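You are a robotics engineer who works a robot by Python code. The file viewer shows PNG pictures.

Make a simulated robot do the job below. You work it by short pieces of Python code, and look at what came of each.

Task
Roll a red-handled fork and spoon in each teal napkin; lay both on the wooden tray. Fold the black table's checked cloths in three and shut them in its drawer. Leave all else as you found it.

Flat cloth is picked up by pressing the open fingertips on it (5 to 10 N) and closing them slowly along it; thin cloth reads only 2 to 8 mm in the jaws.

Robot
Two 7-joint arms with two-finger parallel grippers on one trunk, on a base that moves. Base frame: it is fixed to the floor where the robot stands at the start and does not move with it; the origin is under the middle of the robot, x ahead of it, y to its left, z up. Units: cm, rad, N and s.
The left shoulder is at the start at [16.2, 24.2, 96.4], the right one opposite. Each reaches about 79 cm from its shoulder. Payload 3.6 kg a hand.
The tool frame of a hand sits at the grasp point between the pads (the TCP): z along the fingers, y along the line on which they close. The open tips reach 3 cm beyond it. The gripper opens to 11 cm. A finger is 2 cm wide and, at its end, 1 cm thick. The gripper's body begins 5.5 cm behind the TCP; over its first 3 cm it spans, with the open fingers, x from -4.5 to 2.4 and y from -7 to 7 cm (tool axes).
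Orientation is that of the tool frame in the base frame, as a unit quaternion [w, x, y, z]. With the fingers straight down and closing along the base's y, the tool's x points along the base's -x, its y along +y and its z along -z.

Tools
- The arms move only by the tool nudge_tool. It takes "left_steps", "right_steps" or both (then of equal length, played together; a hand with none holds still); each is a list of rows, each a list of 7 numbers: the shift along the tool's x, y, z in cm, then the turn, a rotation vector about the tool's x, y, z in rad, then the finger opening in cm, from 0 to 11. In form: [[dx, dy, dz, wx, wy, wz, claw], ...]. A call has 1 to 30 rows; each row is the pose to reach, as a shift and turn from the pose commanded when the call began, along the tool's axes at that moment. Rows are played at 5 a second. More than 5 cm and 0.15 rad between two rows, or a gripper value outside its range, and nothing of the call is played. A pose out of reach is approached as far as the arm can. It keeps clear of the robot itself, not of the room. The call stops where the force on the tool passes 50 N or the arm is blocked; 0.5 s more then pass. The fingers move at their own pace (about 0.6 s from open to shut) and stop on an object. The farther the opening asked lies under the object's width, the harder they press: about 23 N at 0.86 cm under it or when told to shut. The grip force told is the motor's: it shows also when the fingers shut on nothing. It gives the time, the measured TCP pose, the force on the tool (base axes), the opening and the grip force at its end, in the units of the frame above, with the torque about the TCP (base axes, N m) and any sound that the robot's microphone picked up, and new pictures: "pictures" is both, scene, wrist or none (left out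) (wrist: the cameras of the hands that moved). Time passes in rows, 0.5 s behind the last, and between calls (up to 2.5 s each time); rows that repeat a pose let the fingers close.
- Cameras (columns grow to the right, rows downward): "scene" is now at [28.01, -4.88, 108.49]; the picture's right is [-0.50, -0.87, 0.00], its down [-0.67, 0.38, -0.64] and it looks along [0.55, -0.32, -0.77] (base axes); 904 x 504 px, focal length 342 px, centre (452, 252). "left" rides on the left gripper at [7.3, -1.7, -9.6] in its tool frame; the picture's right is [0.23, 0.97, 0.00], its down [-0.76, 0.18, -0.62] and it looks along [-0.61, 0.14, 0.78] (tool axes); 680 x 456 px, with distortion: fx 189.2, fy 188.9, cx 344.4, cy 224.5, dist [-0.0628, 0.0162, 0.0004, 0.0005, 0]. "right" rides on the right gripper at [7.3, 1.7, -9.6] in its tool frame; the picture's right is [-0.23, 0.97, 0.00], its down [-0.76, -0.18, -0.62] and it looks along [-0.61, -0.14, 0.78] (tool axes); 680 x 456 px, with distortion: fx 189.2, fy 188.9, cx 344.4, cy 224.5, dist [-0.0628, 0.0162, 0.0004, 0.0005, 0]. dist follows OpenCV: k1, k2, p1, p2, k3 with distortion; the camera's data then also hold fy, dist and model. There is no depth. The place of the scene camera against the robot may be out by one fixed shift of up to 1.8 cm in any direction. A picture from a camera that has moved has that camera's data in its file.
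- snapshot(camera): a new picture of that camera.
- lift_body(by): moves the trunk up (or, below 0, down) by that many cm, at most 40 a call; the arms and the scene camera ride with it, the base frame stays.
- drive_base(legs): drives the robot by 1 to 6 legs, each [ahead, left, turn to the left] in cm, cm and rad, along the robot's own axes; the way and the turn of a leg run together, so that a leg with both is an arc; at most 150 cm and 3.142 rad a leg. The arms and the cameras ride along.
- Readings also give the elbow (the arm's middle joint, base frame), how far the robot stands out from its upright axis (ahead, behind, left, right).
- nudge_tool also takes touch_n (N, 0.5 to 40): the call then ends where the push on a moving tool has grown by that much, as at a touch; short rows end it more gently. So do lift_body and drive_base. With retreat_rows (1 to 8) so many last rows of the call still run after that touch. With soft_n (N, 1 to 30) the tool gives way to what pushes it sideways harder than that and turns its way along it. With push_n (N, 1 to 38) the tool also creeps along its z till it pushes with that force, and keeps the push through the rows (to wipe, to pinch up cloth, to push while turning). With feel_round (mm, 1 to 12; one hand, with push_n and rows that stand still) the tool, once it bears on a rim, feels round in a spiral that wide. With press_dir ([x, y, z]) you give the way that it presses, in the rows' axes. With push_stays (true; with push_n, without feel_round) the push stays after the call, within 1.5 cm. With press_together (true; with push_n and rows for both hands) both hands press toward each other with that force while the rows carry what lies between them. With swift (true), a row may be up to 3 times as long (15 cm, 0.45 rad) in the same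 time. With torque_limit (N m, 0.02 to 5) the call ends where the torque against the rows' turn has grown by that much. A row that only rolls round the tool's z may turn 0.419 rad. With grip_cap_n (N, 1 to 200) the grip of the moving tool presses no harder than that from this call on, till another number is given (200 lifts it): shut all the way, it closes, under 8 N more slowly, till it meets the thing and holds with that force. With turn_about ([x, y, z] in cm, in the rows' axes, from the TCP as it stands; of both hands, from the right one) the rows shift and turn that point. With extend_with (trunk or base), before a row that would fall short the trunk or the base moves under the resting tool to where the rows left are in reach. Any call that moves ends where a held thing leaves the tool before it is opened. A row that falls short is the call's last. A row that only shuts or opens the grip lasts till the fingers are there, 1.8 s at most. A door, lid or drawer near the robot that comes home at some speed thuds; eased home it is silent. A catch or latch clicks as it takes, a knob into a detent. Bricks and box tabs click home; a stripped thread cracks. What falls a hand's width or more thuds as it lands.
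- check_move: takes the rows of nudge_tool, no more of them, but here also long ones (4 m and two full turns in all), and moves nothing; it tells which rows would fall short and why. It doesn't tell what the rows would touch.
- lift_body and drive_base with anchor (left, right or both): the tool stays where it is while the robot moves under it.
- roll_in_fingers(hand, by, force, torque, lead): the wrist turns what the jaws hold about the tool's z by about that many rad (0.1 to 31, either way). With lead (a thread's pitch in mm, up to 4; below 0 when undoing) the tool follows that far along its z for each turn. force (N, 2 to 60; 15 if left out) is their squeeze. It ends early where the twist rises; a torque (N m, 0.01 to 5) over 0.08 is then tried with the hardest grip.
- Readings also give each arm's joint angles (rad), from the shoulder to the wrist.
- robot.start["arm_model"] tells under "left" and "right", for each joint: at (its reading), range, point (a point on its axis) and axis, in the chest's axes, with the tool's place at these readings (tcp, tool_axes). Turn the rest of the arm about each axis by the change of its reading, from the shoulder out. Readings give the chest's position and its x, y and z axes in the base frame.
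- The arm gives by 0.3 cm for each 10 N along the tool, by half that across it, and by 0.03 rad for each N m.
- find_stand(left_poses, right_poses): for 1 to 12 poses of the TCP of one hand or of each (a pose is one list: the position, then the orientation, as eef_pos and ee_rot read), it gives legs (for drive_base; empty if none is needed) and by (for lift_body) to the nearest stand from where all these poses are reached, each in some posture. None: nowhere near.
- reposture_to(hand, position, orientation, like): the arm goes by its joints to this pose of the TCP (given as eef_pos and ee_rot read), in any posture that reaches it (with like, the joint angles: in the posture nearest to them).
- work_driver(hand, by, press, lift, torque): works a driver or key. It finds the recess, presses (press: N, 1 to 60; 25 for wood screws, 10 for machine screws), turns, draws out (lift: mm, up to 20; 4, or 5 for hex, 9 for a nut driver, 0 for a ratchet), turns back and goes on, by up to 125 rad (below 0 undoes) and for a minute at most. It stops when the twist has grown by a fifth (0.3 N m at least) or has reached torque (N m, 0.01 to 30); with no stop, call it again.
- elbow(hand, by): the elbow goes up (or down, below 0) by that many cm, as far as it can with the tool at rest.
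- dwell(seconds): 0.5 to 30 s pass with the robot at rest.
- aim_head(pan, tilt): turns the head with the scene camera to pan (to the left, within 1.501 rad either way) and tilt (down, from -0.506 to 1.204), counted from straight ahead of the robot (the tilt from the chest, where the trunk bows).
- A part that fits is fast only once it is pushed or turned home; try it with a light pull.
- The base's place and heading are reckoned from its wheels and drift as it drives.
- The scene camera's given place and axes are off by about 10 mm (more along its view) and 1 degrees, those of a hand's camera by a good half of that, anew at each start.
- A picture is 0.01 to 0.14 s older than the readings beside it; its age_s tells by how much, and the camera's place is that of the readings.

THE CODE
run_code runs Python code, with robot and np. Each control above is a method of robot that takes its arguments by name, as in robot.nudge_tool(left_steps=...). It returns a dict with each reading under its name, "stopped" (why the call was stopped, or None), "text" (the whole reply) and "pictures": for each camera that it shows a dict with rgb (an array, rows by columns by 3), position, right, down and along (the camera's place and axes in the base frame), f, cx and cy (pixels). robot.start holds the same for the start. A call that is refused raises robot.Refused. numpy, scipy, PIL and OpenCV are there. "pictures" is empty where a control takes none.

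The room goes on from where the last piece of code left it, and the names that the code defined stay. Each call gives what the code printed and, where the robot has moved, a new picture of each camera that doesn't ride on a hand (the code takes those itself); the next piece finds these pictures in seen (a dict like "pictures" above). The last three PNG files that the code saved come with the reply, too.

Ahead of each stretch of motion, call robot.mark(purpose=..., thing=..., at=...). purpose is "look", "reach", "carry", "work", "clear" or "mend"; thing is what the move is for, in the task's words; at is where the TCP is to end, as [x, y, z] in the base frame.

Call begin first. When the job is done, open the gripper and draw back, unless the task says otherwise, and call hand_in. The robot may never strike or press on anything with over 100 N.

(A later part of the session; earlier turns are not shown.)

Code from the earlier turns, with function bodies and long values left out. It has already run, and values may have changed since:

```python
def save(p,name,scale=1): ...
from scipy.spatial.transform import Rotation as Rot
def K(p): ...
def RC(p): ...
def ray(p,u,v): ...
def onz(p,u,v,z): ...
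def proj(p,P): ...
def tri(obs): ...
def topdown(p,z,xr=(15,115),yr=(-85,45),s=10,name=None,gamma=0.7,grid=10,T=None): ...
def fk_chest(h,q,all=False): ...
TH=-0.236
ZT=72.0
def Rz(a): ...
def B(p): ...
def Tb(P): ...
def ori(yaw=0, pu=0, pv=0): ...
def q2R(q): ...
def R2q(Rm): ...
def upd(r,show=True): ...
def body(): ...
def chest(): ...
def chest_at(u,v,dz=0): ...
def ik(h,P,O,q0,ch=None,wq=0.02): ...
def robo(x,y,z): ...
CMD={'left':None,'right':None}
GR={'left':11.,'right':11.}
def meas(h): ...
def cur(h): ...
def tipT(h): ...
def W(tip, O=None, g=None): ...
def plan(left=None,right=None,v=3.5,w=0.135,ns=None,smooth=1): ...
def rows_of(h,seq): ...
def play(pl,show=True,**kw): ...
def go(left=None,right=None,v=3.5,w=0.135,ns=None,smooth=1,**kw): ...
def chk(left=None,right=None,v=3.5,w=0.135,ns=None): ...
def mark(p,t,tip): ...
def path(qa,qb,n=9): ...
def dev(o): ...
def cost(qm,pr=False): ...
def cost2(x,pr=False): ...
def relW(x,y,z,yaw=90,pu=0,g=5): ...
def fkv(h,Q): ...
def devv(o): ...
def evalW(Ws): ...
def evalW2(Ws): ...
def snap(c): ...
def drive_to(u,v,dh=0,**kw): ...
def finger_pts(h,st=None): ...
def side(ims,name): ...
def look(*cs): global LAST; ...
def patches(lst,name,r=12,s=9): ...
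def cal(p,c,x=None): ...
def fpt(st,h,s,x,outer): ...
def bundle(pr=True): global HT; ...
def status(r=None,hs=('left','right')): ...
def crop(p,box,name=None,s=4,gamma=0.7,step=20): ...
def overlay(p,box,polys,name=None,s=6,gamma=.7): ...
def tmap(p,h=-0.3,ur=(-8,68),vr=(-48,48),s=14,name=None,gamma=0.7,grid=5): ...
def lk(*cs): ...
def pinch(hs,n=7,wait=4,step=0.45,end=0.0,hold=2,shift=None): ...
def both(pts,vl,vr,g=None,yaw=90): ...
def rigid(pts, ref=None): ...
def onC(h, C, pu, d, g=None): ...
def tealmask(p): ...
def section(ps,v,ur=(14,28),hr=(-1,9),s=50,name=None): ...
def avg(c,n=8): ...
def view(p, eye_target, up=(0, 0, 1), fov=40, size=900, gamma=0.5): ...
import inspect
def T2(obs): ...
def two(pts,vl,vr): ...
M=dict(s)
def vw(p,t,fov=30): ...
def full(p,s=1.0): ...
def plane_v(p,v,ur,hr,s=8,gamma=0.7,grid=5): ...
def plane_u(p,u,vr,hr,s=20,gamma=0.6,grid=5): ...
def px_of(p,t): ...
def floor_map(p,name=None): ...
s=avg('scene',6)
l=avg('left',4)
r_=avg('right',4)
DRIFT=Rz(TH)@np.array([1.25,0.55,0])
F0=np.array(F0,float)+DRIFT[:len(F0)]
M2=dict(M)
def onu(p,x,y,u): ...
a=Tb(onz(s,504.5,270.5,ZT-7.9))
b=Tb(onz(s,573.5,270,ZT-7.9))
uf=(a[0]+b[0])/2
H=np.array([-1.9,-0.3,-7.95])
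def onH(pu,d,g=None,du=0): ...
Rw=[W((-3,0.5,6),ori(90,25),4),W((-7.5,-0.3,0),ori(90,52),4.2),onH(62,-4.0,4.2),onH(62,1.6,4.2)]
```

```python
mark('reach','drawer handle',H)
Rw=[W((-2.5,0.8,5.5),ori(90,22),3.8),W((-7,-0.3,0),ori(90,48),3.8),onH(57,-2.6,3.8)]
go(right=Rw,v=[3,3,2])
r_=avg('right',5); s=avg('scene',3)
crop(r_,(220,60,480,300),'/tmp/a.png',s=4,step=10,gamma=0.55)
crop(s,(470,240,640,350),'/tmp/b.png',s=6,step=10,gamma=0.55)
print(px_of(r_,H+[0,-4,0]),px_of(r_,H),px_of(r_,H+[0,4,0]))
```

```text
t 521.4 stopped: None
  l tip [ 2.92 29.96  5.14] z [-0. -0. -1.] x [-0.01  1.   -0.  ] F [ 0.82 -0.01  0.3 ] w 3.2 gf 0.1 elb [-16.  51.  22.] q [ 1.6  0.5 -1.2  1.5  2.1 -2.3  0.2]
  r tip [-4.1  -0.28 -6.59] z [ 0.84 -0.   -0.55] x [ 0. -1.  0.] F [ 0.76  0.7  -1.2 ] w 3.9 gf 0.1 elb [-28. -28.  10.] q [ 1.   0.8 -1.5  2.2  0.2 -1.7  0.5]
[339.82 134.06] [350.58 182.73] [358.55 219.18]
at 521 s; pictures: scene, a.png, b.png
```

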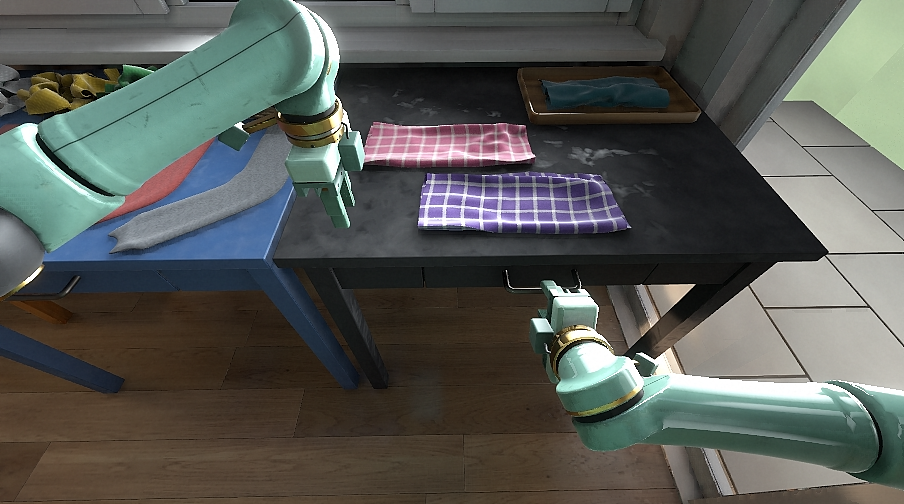

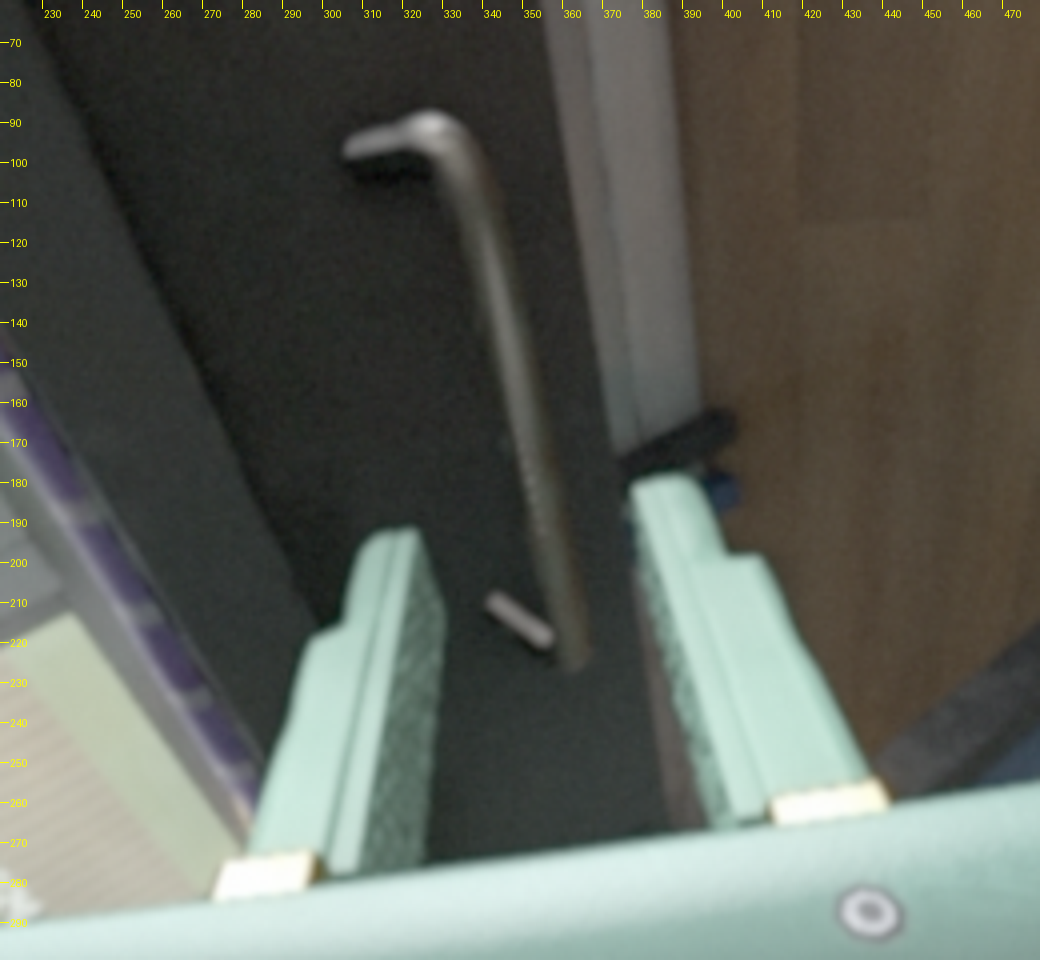

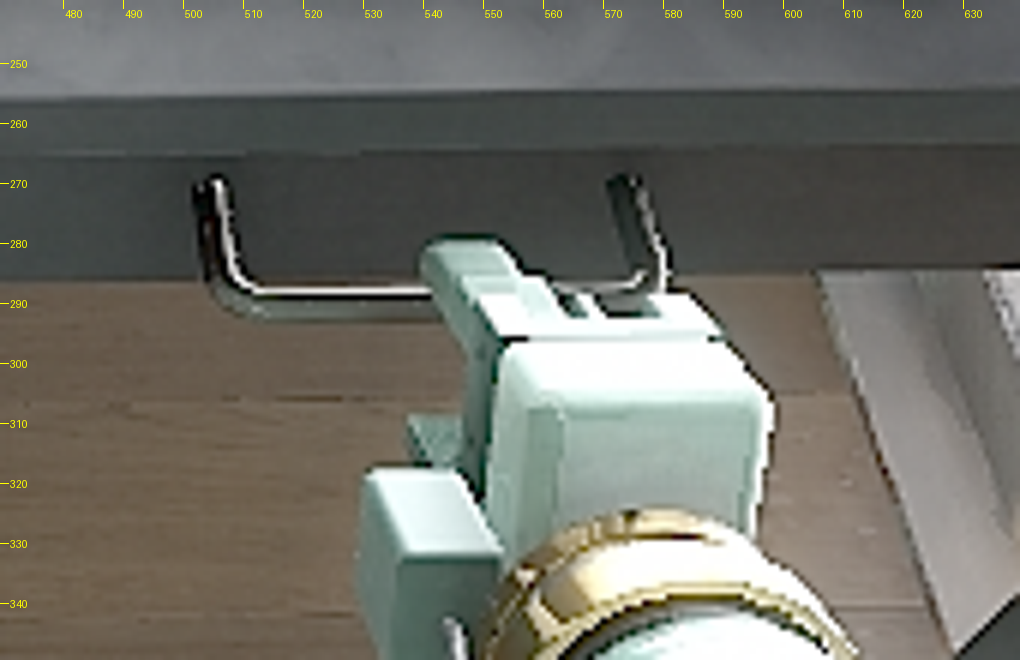

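```python
print(T2([(r_,333,96),(s,578.5,287.5)]),T2([(r_,361,222),(s,507.5,288.5)]))
H=np.array([-2.05,-0.3,-8.3])
go(right=[onH(57,1.7,3.8)],v=1.2,touch_n=5,show=False)
go(right=[W(None,None,0),W(None,None,0)],ns=[4,1],smooth=0)
```

```text
(array([-1.2, -6.7, -8.4]), [0.04, 0.04]) (array([-1.1,  5.1, -8.7]), [0.11, 0.11])
t 525.6 stopped: None
  l tip [ 2.91 29.96  5.13] z [-0. -0. -1.] x [-0.01  1.   -0.  ] F [ 0.63 -0.05  0.4 ] w 3.2 gf 0.1 elb [-16.  51.  22.] q [ 1.6  0.5 -1.2  1.5  2.1 -2.3  0.2]
  r tip [-0.53 -0.28 -9.03] z [ 0.84  0.   -0.54] x [ 0.01 -1.    0.01] F [1.9  0.66 2.9 ] w 0.97 gf 23.1 elb [-27. -27.  11.] q [ 1.1  0.7 -1.6  2.   0.2 -1.5  0.5]
  extra {'left_mean force': [0.63, -0.29, 0.34], 'right_mean force': [1.22, 0.42, 0.64]}
at 526 s; pictures: scene
```

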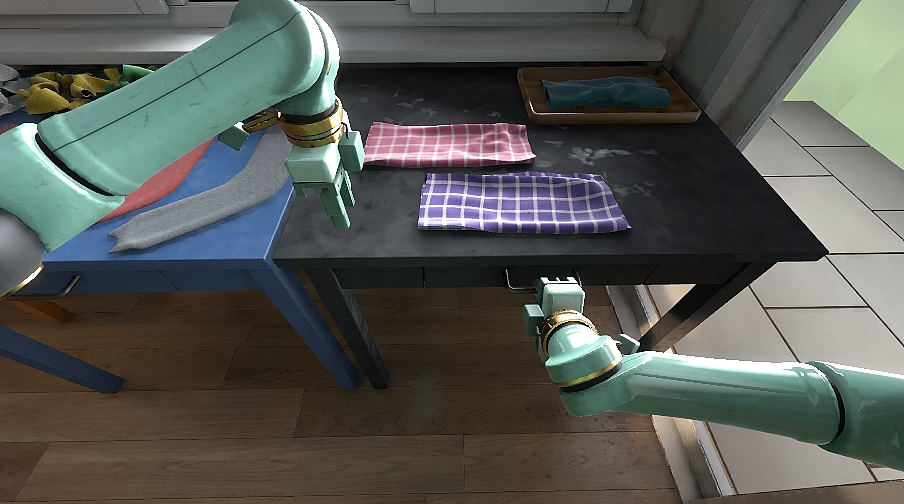

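```python
t0=tipT('right')
mark('work','drawer (pull it open)',t0+[-24,0,0])
go(right=[W(t0+[-1.5,0,0]),W(t0+[-22.5,0,0]),W(t0+[-24,0,0])],v=[0.5,1.4,0.75],soft_n=6,smooth=0)
s=avg('scene',4); l=avg('left',3)
crop(s,(380,230,800,504),'/tmp/a.png',s=3,step=20,gamma=0.55)
```

```text
t 530.0 stopped: None
  l tip [ 2.94 29.96  5.12] z [-0. -0. -1.] x [-0.01  1.   -0.  ] F [ 0.58 -0.27  0.3 ] w 3.2 gf 0.0 elb [-16.  51.  22.] q [ 1.6  0.5 -1.2  1.5  2.1 -2.3  0.2]
  r tip [-24.2   -0.44  -8.99] z [ 0.85 -0.   -0.53] x [ 0.01 -1.    0.02] F [ 8.72 -1.19  3.1 ] w 0.97 gf 22.1 elb [-41. -29.   6.] q [ 0.5  0.8 -1.7  2.4 -0.3 -2.   0.7]
at 530 s; pictures: scene, a.png
```

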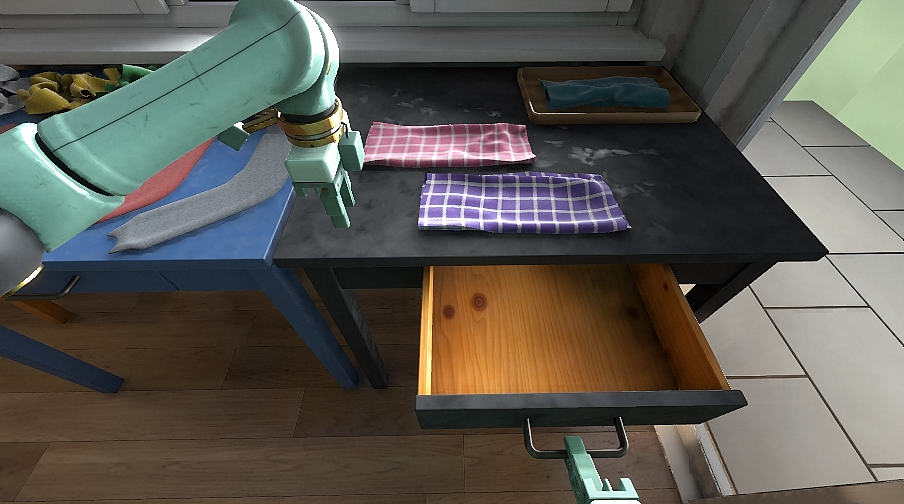

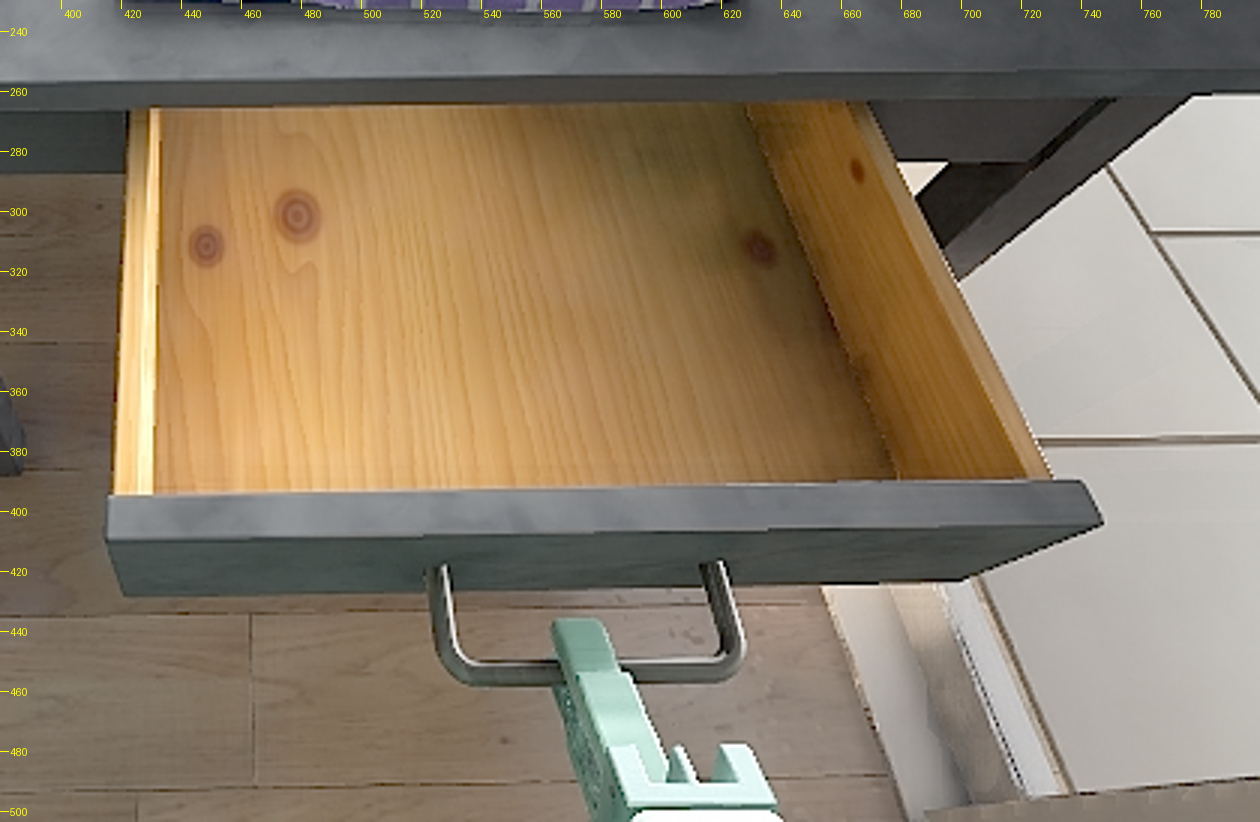

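```python
def onv(p,x,y,v):
    o,d=ray(p,x,y); o=Tb(o); d=Rz(TH).T@d; return o+d*(v-o[1])/d[1]
print('front top right outer',onv(s,747,403,-20.0),'bottom right',onv(s,701,422,-20.0))
for h in (-2.7,-3.2):
    print(h,[Tb(onz(s,*px,ZT+h)).round(1) for px in [(415,409),(747,403),(415.5,395),(740,390)]])
for h in (-3.2,-4.0):
    print(h,'walls',[Tb(onz(s,*px,ZT+h)).round(1) for px in [(417.5,393),(427.5,393),(422,267),(430,267),(721,389),(730,389),(662,264),(669,264)]])
for v in (-17.8,-18.2): print(v,onv(s,680,389,v),onv(s,629,264,v))
print('bar',Tb(onz(s,580,453,ZT-8.4)))
```

```text
front top right outer [-21.06 -20.    -1.99] bottom right [-21.16 -20.   -11.42]
-2.7 [array([-21.6,  18.8,  -2.7]), array([-20.9, -20.6,  -2.7]), array([-20. ,  18.9,  -2.7]), array([-19.4, -20.5,  -2.7])]
-3.2 [array([-21.4,  18.9,  -3.2]), array([-20.8, -21. ,  -3.2]), array([-19.8,  18.9,  -3.2]), array([-19.2, -20.9,  -3.2])]
-3.2 walls [array([-19.6,  18.7,  -3.2]), array([-19.6,  17.5,  -3.2]), array([-0.7, 19.1, -3.2]), array([-0.7, 17.9, -3.2]), array([-19.1, -18.6,  -3.2]), array([-19.1, -19.8,  -3.2]), array([ -0.1, -18.6,  -3.2]), array([ -0.1, -19.7,  -3.2])]
-4.0 walls [array([-19.4,  18.7,  -4. ]), array([-19.4,  17.5,  -4. ]), array([-0.2, 19.2, -4. ]), array([-0.2, 18. , -4. ]), array([-18.9, -19.3,  -4. ]), array([-18.9, -20.4,  -4. ]), array([  0.5, -19.2,  -4. ]), array([  0.5, -20.3,  -4. ])]
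-17.8 [-17.24 -17.8   -9.7 ] [  4.88 -17.8  -10.09]
-18.2 [-17.06 -18.2  -10.32] [  5.33 -18.2  -10.71]
bar [-25.29  -1.41  -8.4 ]
at 530 s; pictures: none, as the robot has not moved
```

```python
CMD['right']=None; t0=tipT('right'); zz=np.array([0.84,0,-0.54])
mark('reach','folded purple cloth',(6.8,-11.2,0.3))
Rw=[W(t0+[0.25,0,0],None,3.6),W(t0-1.8*zz,ori(90,52),3.8),W((-26,-1.5,-2.5),ori(90,36),4.2),W((-18,-5,4.5),ori(90,15),4.2),W((0,-10.3,5.5),ori(90,0),4.2),W((6.8,-11.2,3.6),ori(90,0),4.2)]
Lw=[None,None,None,W((3.5,28,5.3),None,4.2),W((6,21,5),ori(-90),4.2),W((7.3,18.4,4),ori(-90),4.2)]
chk(Lw,Rw)
go(left=Lw,right=Rw,v=[1,1.2,2.6,3.5,3.6,2.4],ns=[2,0,0,0,0,0])
s=avg('scene',3); l=avg('left',4); r_=avg('right',4)
side([tmap(l,0.7,(-2,20),(8,26),s=34,grid=1),tmap(r_,0.2,(-2,20),(-18,0),s=34,grid=1)],'/tmp/b.png')
```

```text
18 rows: right hand would fall short: row 2, 3, 4, 5, 6, 7, 8, 9, 10, 11, 12, 13, 14, 15, 16, 17, 18 (row 2: the arm would meet the robot's body; short by 1.5 cm and 0.105 rad; another posture of the arm reaches the last pose; with extend_with the robot looks for a place from which the rows are in reach)
t 530.8 stopped: None
  l tip [ 2.9  29.96  5.15] z [ 0. -0. -1.] x [-0.01  1.   -0.  ] F [ 0.63 -0.05  0.2 ] w 3.2 gf 0.0 elb [-16.  51.  22.] q [ 1.6  0.5 -1.2  1.5  2.1 -2.3  0.2]
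  r tip [-24.57  -0.33  -9.07] z [ 0.84  0.   -0.54] x [ 0.01 -1.    0.01] F [ 0.86  0.72 -1.1 ] w 3.58 gf 0.1 elb [-41. -29.   6.] q [ 0.5  0.8 -1.7  2.4 -0.3 -2.   0.7]
  extra {'right hand out of reach, approached as far as the arm can': "row 3 (row 3: the arm would meet the robot's body; short by 0.8 cm and 0.052 rad)"}
at 531 s; pictures: scene, b.png
```

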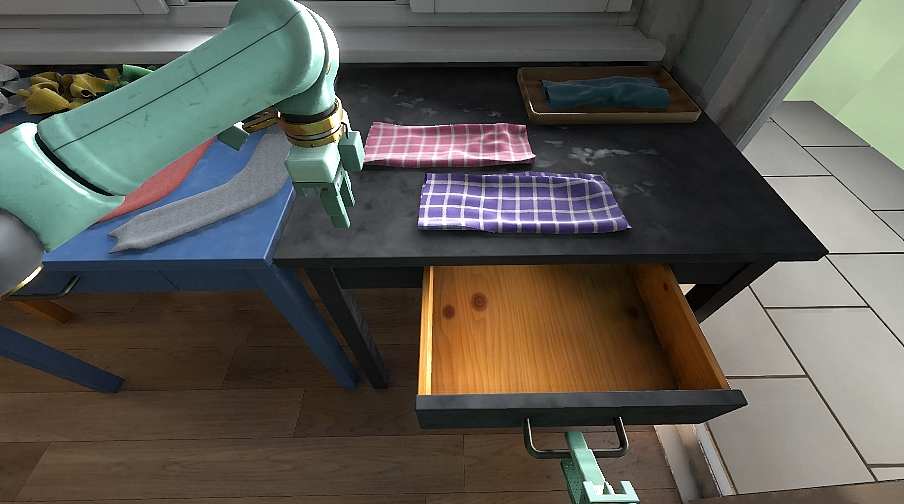

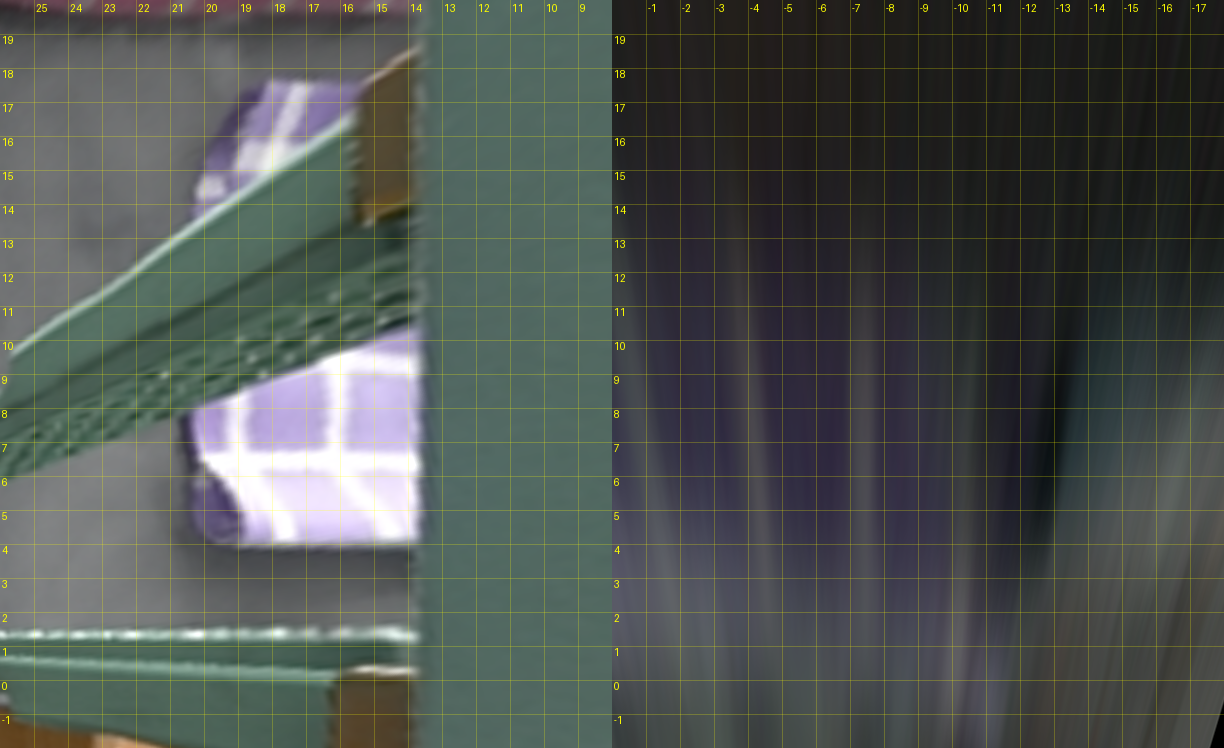

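```python
CMD['right']=CMD['left']=None; GR['right']=3.6; GR['left']=3.2
t0=tipT('right'); print(t0)
opts={'a':[W((-26,-2.8,-8.3),ori(90,58),3.8),W((-27,-7,-5),ori(90,50),4),W((-24,-11,1),ori(90,35),4.2),W((-14,-12,4.5),ori(90,15),4.2),W((0,-11.5,5.5),ori(90,0),4.2),W((6.8,-11.2,3.6),ori(90,0),4.2)],
'b':[W((-25.9,-2.5,-8.3),ori(85,60,8),3.8),W((-26.5,-4,-4),ori(80,50,12),4),W((-22,-8,2),ori(85,33,8),4.2),W((-13,-11,4.5),ori(90,15),4.2),W((0,-11.5,5.5),ori(90,0),4.2),W((6.8,-11.2,3.6),ori(90,0),4.2)]}
for k,v_ in opts.items(): print(k); chk(right=v_,v=[1.2,2,3,3.5,3.5,3])
```

```text
[-24.57  -0.33  -9.07]
a
21 rows: right hand would fall short: row 5, 6, 7, 8, 9, 10, 11, 12, 13, 14, 15, 16, 17, 18, 19, 20, 21 (row 5: joint 4 at its end (1 is at the shoulder); short by 1.7 cm and 0.035 rad; another posture of the arm reaches the last pose; with extend_with the robot looks for a place from which the rows are in reach)
b
21 rows: right hand would fall short: row 5, 6, 7, 8, 9, 10, 11, 12, 13, 14, 15, 16, 17, 18, 19, 20, 21 (row 5: joint 4 at its end (1 is at the shoulder); short by 1.5 cm and 0.07 rad; another posture of the arm reaches the last pose; with extend_with the robot looks for a place from which the rows are in reach)
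at 531 s; pictures: scene
```

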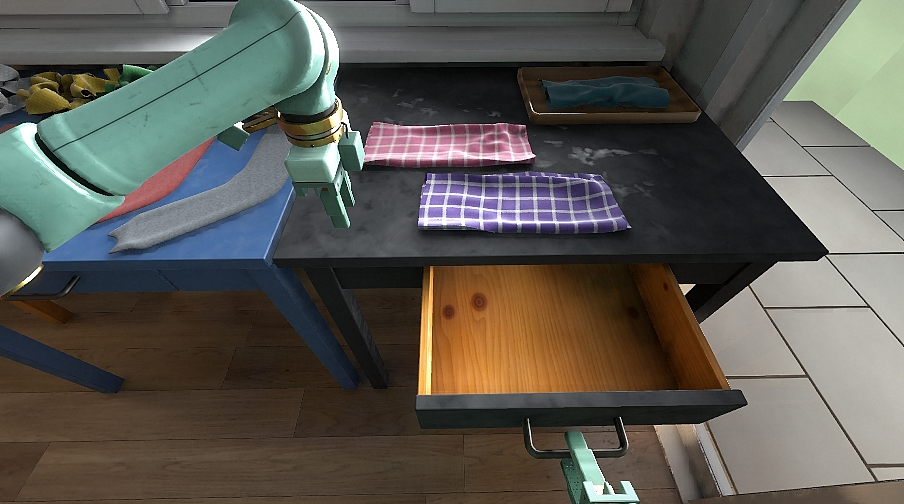

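```python
status(); body()
p=lk('scene')
```

```text
t 530.8 stopped: None
  l tip [ 2.9  29.96  5.15] z [ 0. -0. -1.] x [-0.01  1.   -0.  ] F [ 0.63 -0.05  0.2 ] w 3.2 gf 0.0 elb [-16.  51.  22.] q [ 1.6  0.5 -1.2  1.5  2.1 -2.3  0.2]
  r tip [-24.57  -0.33  -9.07] z [ 0.84  0.   -0.54] x [ 0.01 -1.    0.01] F [ 0.86  0.72 -1.1 ] w 3.58 gf 0.1 elb [-41. -29.   6.] q [ 0.5  0.8 -1.7  2.4 -0.3 -2.   0.7]
  extra {'left_mean force': [0.63, -0.29, 0.34], 'right_mean force': [1.22, 0.42, 0.64], 'right hand out of reach, approached as far as the arm can': "row 3 (row 3: the arm would meet the robot's body; short by 0.8 cm and 0.052 rad)"}
base uv [-58.28  15.41] rel heading 0.0010000000000000009 chest [-46.07  15.38  30.06] axes [[0.9169, -0.2194, -0.3335], [0.2328, 0.9725, 0.0], [0.3243, -0.0777, 0.9427]] travel [-13.5, 62.8] out [67.0, 30.0, 43.0, 51.0] head [0.0, 0.92]
at 531 s; pictures: none, as the robot has not moved
```

```python
ps=lk('scene'); pr=lk('right'); pl_=lk('left')
from PIL import Image
Image.fromarray(ps['rgb'].astype(np.uint8)).resize((1808,1008)).save('/tmp/a.png')
Image.fromarray(pr['rgb'].astype(np.uint8)).resize((1360,912)).save('/tmp/b.png')
Image.fromarray(pl_['rgb'].astype(np.uint8)).resize((1360,912)).save('/tmp/c.png')
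```

```text
at 531 s; pictures: a.png, b.png, c.png
```

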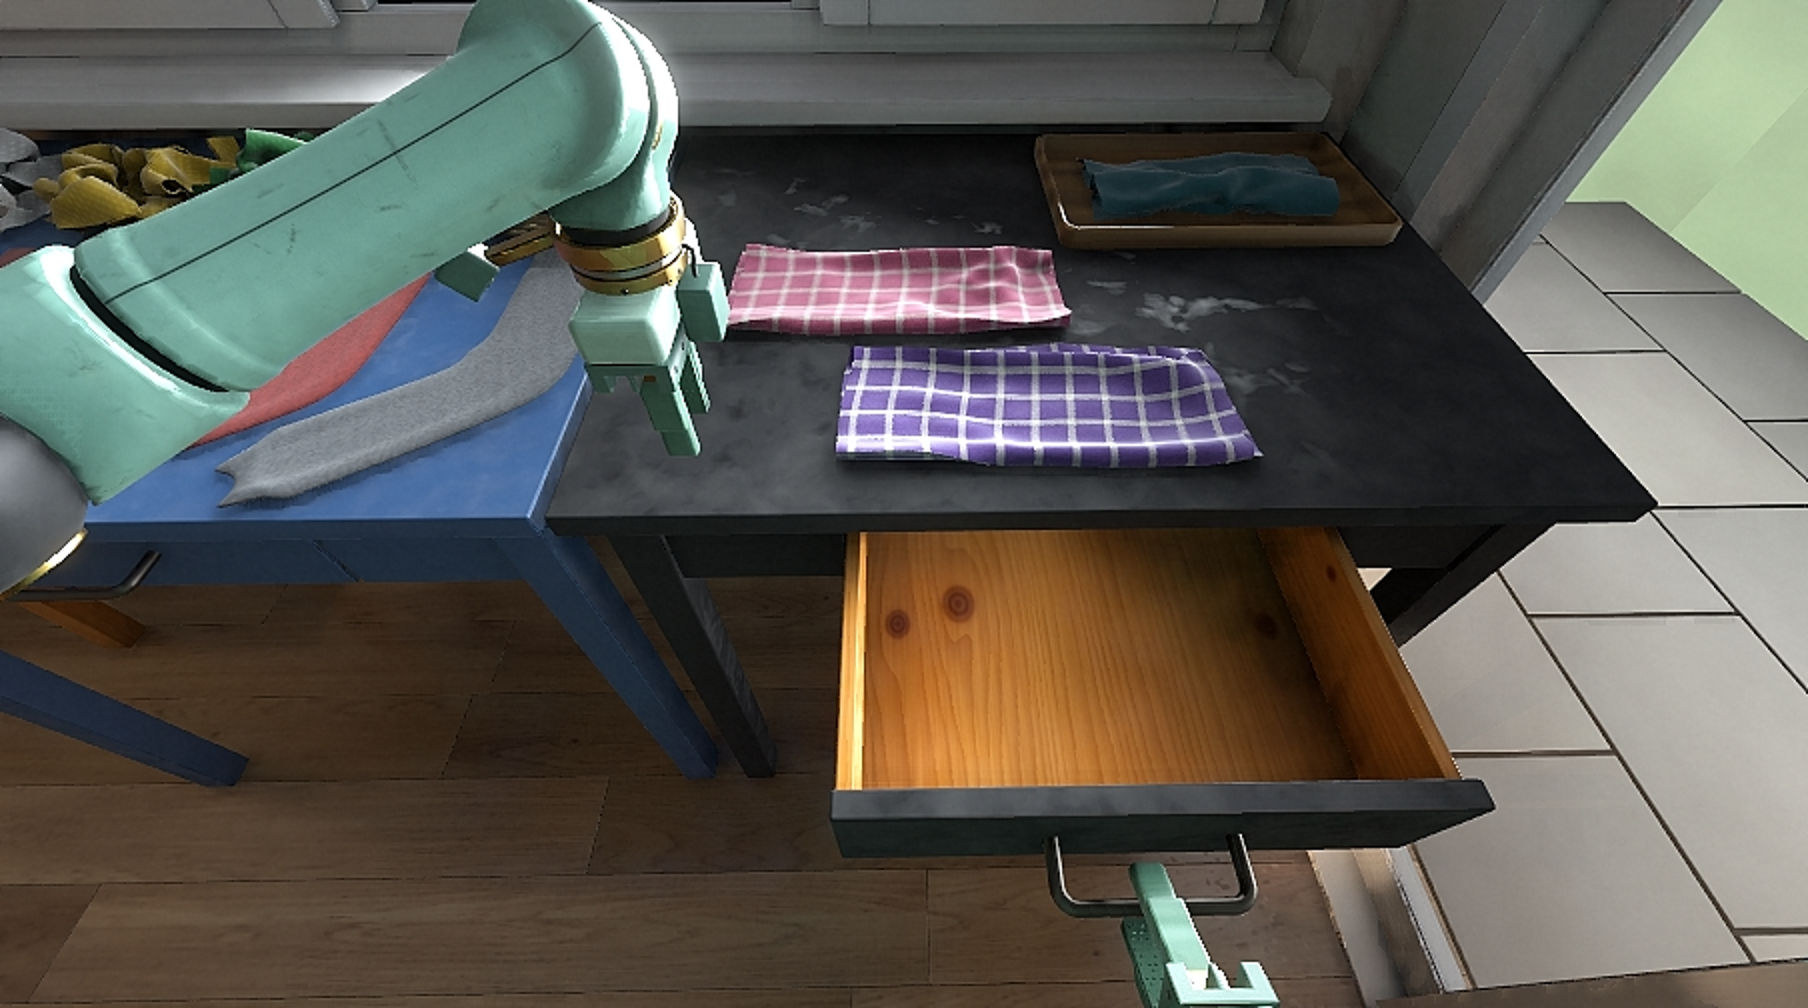

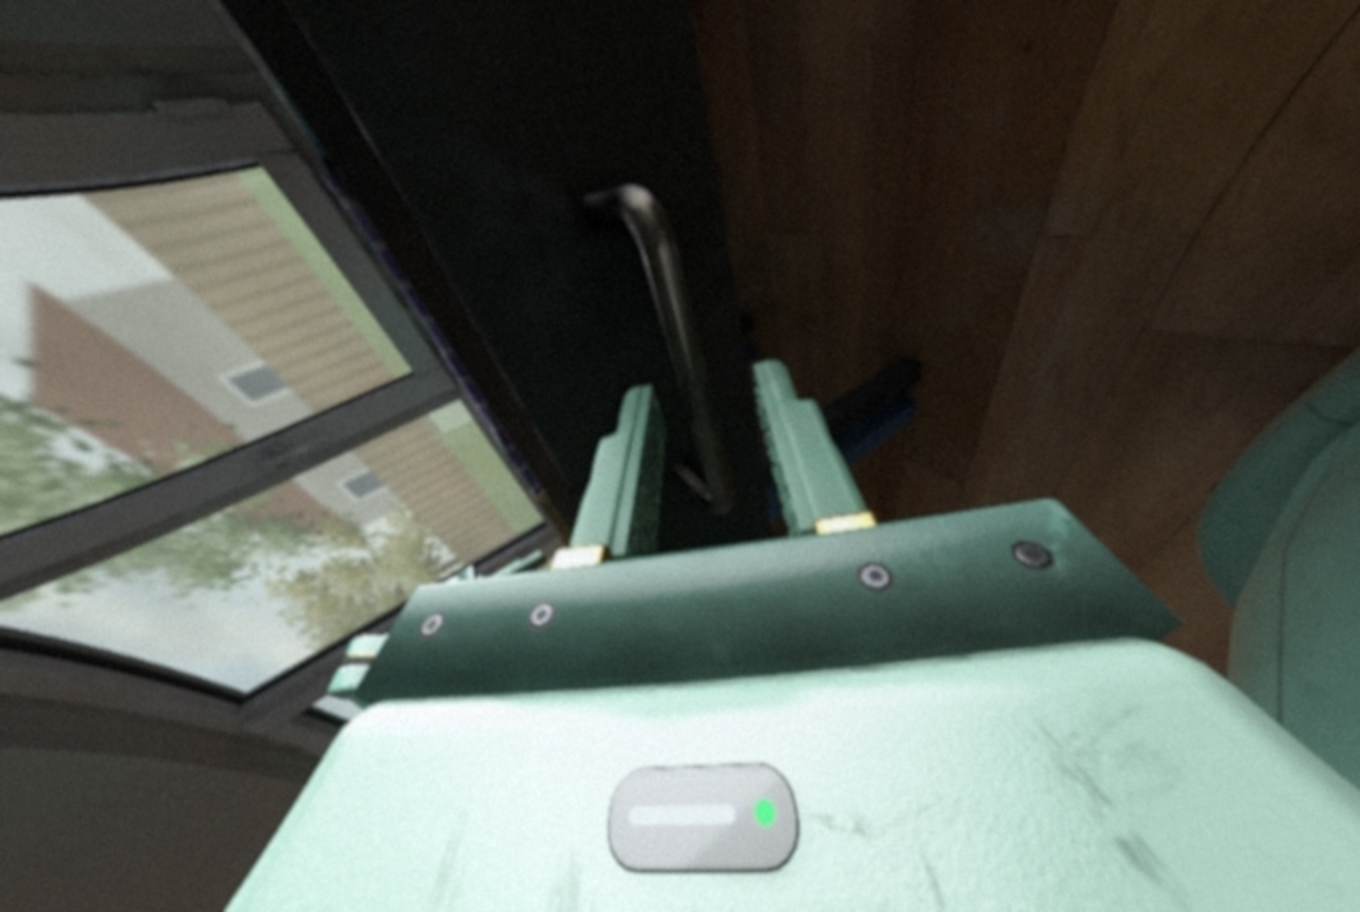

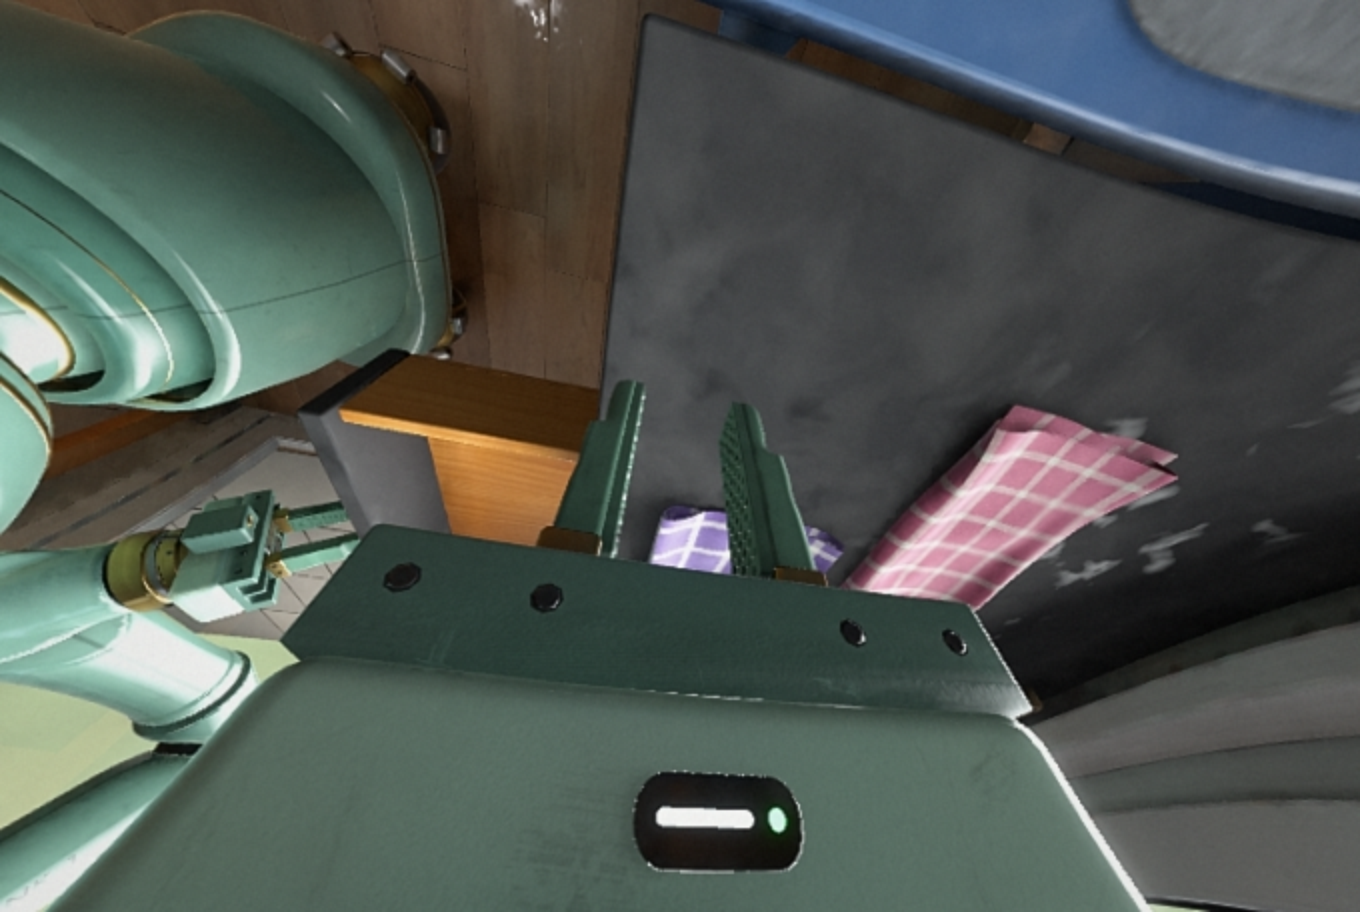

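```python
chk(right=[W((-26.1,-0.4,-9.0),ori(90,59),4.8)],v=0.6)
print(robot.find_stand(left_poses=[list(B((23.5,30,3)))+list(np.roll(Rot.from_matrix(ori(-90)).as_quat(),1))],right_poses=[list(B((23.7,1,3)))+list(np.roll(Rot.from_matrix(ori(90)).as_quat(),1))]))
```

```text
3 rows: every row is in reach
{'stopped': None, 'text': 'legs: [[30.0, 22.5, 0.0]]\nby: -10.0', 'legs': [[30.0, 22.5, 0.0]], 'by': -10.0, 'pictures': {}}
at 531 s; pictures: scene
```

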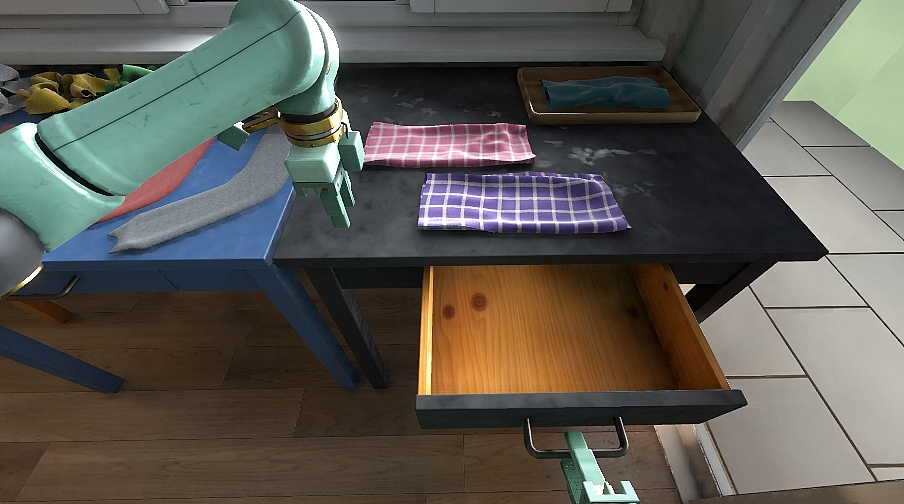

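```python
mark('clear','drawer handle',(-26.1,-0.4,0))
go(right=[W((-26.1,-0.4,-9.0),ori(90,59),4.8)],v=0.6)
pr=lk('right'); full(pr,1.6).save('/tmp/a.png')
for k in ['left','right']:
    print(k,[np.round(j['range'],2).tolist() for j in robot.start['arm_model'][k]['joints']] if 'joints' in robot.start['arm_model'][k] else robot.start['arm_model'][k].keys())
```

```text
t 533.3 stopped: None
  l tip [ 2.91 29.96  5.13] z [-0. -0. -1.] x [-0.01  1.   -0.  ] F [ 0.48 -0.3   0.4 ] w 3.2 gf 0.0 elb [-16.  51.  22.] q [ 1.6  0.5 -1.2  1.5  2.1 -2.3  0.2]
  r tip [-26.13  -0.4   -8.98] z [ 0.85  0.   -0.52] x [ 0. -1.  0.] F [ 0.83  0.82 -1.1 ] w 4.78 gf 0.1 elb [-59. -25.   7.] q [-0.3  0.6 -0.9  2.4 -0.8 -1.3  0.1]
left dict_keys(['at', 'range', 'point', 'axis', 'slides', 'tcp', 'tool_axes'])
right dict_keys(['at', 'range', 'point', 'axis', 'slides', 'tcp', 'tool_axes'])
at 533 s; pictures: scene, a.png
```

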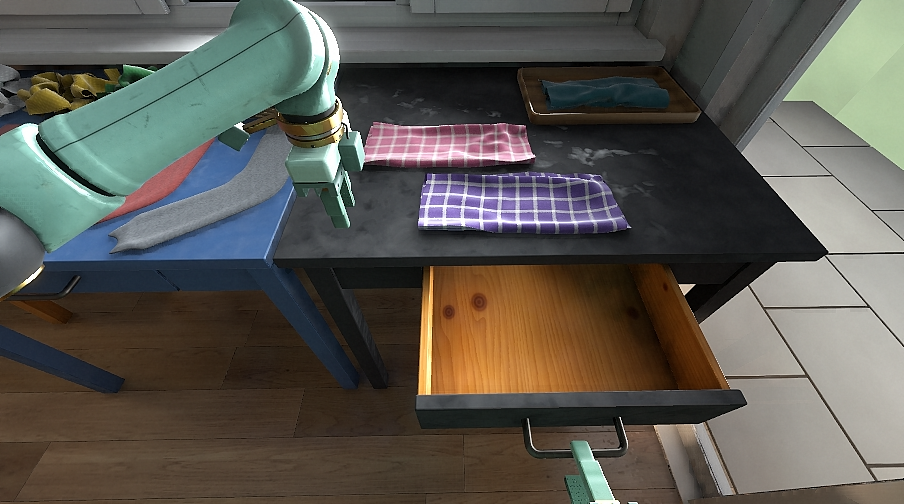

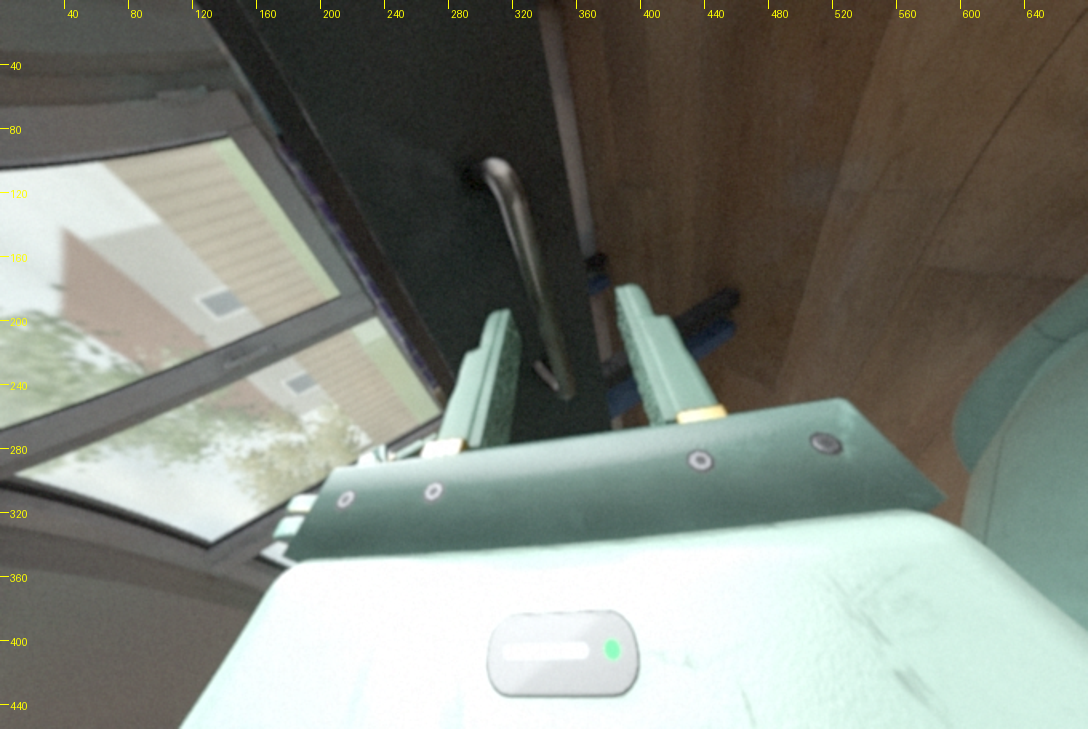

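```python
r=upd(robot.lift_body(by=9)); CMD['left']=CMD['right']=None; body()
print(np.round(robot.start['arm_model']['right']['range'],2))
```

```text
t 535.0 stopped: None
  l tip [ 2.94 29.95 13.99] z [ 0. -0. -1.] x [-0.01  1.   -0.  ] F [-0.27 -0.17  0.5 ] w 3.2 gf 0.0 elb [-19.  49.  34.] q [ 1.6  0.4 -1.4  1.3  2.1 -2.  -0.1]
  r tip [-26.08  -0.4   -0.07] z [ 0.85  0.   -0.52] x [ 0. -1.  0.] F [ 0.86  0.72 -0.9 ] w 4.78 gf 0.1 elb [-67. -18.  16.] q [-0.6  0.4 -0.6  2.3 -0.8 -0.9 -0.3]
base uv [-58.26  15.41] rel heading 0.0010000000000000009 chest [-49.94  15.39  39.1 ] axes [[0.9477, -0.2268, -0.2248], [0.2327, 0.9725, -0.0001], [0.2186, -0.0523, 0.9744]] travel [-22.5, 53.8] out [67.0, 30.0, 41.0, 40.0] head [0.0, 0.92]
[[-1.15  2.97]
 [-0.4   2.57]
 [-2.57  2.57]
 [ 0.03  2.51]
 [-2.86  2.86]
 [-2.86  2.86]
 [-3.    3.  ]]
at 535 s; pictures: scene
```

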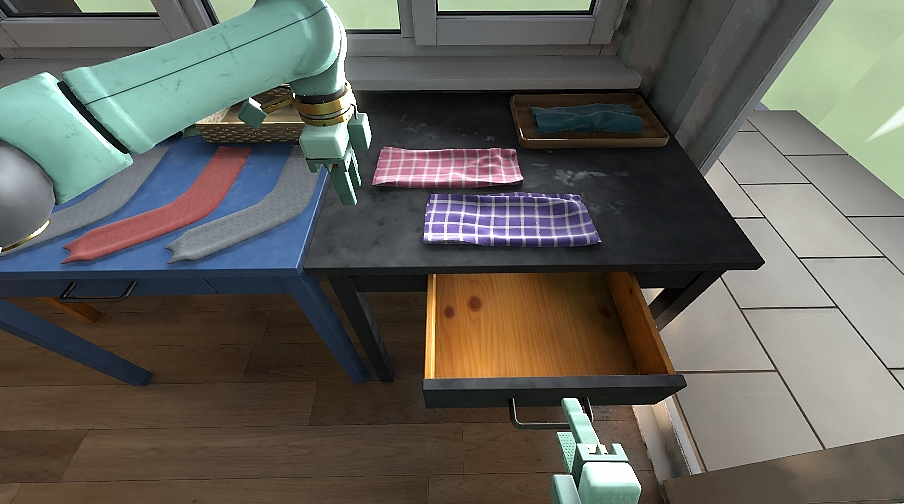

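```python
Rw=[W((-22,-1.5,3),ori(90,52),4.6),W((-12,-6,6),ori(90,25),4.2),W((-4,-11.2,7),ori(90,0),4.2)]
Lw=[None,None,W((-3.5,18.6,7),ori(-90,0),4.2)]
chk(left=Lw,right=Rw)
for du in (0,6,9,12,14):
    print('purple, base',-58.3+du); chk(left=Lw+[W((7.3-du,18.4,0),ori(-90))],right=Rw+[W((6.8-du,-11.2,0),ori(90))])
for du in (12,14):
    print('pink, base',-58.3+du); chk(left=Lw+[W((23.5-du,30,0),ori(-90))],right=Rw+[W((23.7-du,1,0),ori(90))])
```

```text
11 rows: every row is in reach
purple, base -58.3
15 rows: left hand would fall short: row 15 (row 15: the arm is stretched; short by 1.5 cm and 0.0 rad; the last pose is in reach with the trunk moved by -10.0 cm; with extend_with the robot looks for a place from which the rows are in reach)
purple, base -52.3
14 rows: every row is in reach
purple, base -49.3
14 rows: every row is in reach
purple, base -46.3
14 rows: every row is in reach
purple, base -44.3
14 rows: every row is in reach
pink, base -46.3
18 rows: left hand would fall short: row 17, 18 (row 17: the arm is stretched; short by 0.3 cm and 0.0 rad; the last pose is in reach with the trunk moved by -15.0 cm; with extend_with the robot looks for a place from which the rows are in reach)
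right hand would fall short: row 18 (row 18: the arm is stretched; short by 2.6 cm and 0.0 rad; the last pose is in reach with the trunk moved by -15.0 cm; with extend_with the robot looks for a place from which the rows are in reach)
pink, base -44.3
17 rows: left hand would fall short: row 17 (row 17: the arm is stretched; short by 0.5 cm and 0.0 rad; the last pose is in reach with the trunk moved by -10.0 cm; with extend_with the robot looks for a place from which the rows are in reach)
right hand would fall short: row 17 (row 17: the arm is stretched; short by 0.5 cm and 0.0 rad; the last pose is in reach with the trunk moved by -10.0 cm; with extend_with the robot looks for a place from which the rows are in reach)
at 535 s; pictures: scene
```

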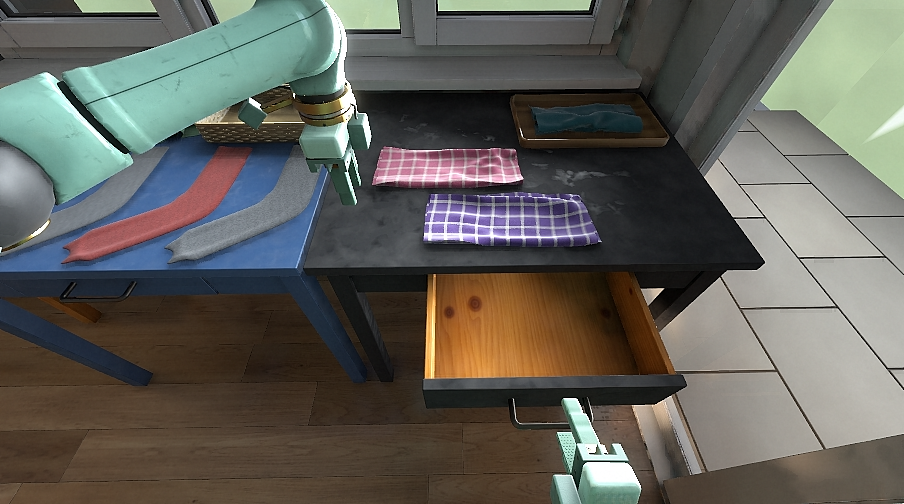

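```python
mark('reach','purple checked cloth',(6.8,-11.2,7))
go(left=[W((1.5,27,12.5),ori(-90),3.5),W((-1,22,9.5),ori(-90),3.9),W((-4,18.6,7),ori(-90,0),4.2)],right=[W((-22,-1.5,3),ori(90,52),4.6),W((-12,-6,6),ori(90,25),4.2),W((-4.5,-11.2,7),ori(90,0),4.2)])
A1=lk('left','right')
r=drive_to(-47.3,15.4)
A2=lk('left','right')
side([tmap(A1[0],0.35,(-6,24),(4,34),s=22),tmap(A1[1],0,(-6,24),(-26,4),s=22)],'/tmp/a.png')
side([tmap(A2[0],0.35,(-6,24),(4,34),s=22),tmap(A2[1],0,(-6,24),(-26,4),s=22)],'/tmp/b.png')
```

```text
t 539.2 stopped: None
  l tip [-4.09 18.6   7.14] z [ 0. -0. -1.] x [-0.  1. -0.] F [ 0.51 -0.39  0.8 ] w 4.1 gf 0.0 elb [-18.  44.  30.] q [ 1.5  0.2 -1.5  1.4  1.9 -1.9  0.2]
  r tip [ -4.58 -11.21   7.17] z [ 0.    0.01 -1.  ] x [-0.   -1.   -0.01] F [ 0.24 -0.15 -0.1 ] w 4.17 gf 0.1 elb [-28. -26.  22.] q [ 1.   0.6 -0.7  1.7  1.9 -2.4  0. ]
leg [10.97 -0.02] -0.0010000000000000009
t 541.4 stopped: None
  l tip [ 6.67 18.61  7.16] z [ 0. -0. -1.] x [-0.  1. -0.] F [ 0.41 -0.42  0.2 ] w 4.1 gf 0.1 elb [-8. 44. 30.] q [ 1.5  0.2 -1.5  1.4  1.9 -1.9  0.2]
  r tip [  6.18 -11.19   7.11] z [ 0.    0.01 -1.  ] x [-0.   -1.   -0.01] F [ 0.26 -0.24 -0.1 ] w 4.17 gf 0.0 elb [-18. -26.  22.] q [ 1.   0.6 -0.7  1.7  1.9 -2.4  0. ]
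base uv [-47.42  15.42] rel heading 0.0 chest [-39.21  15.36  39.11] axes [[0.9479, -0.2257, -0.2247], [0.2316, 0.9728, 0.0001], [0.2185, -0.0521, 0.9744]] travel [-22.4, 53.9] out [60.0, 29.0, 35.0, 49.0] head [0.0, 0.92]
at 541 s; pictures: scene, a.png, b.png
```

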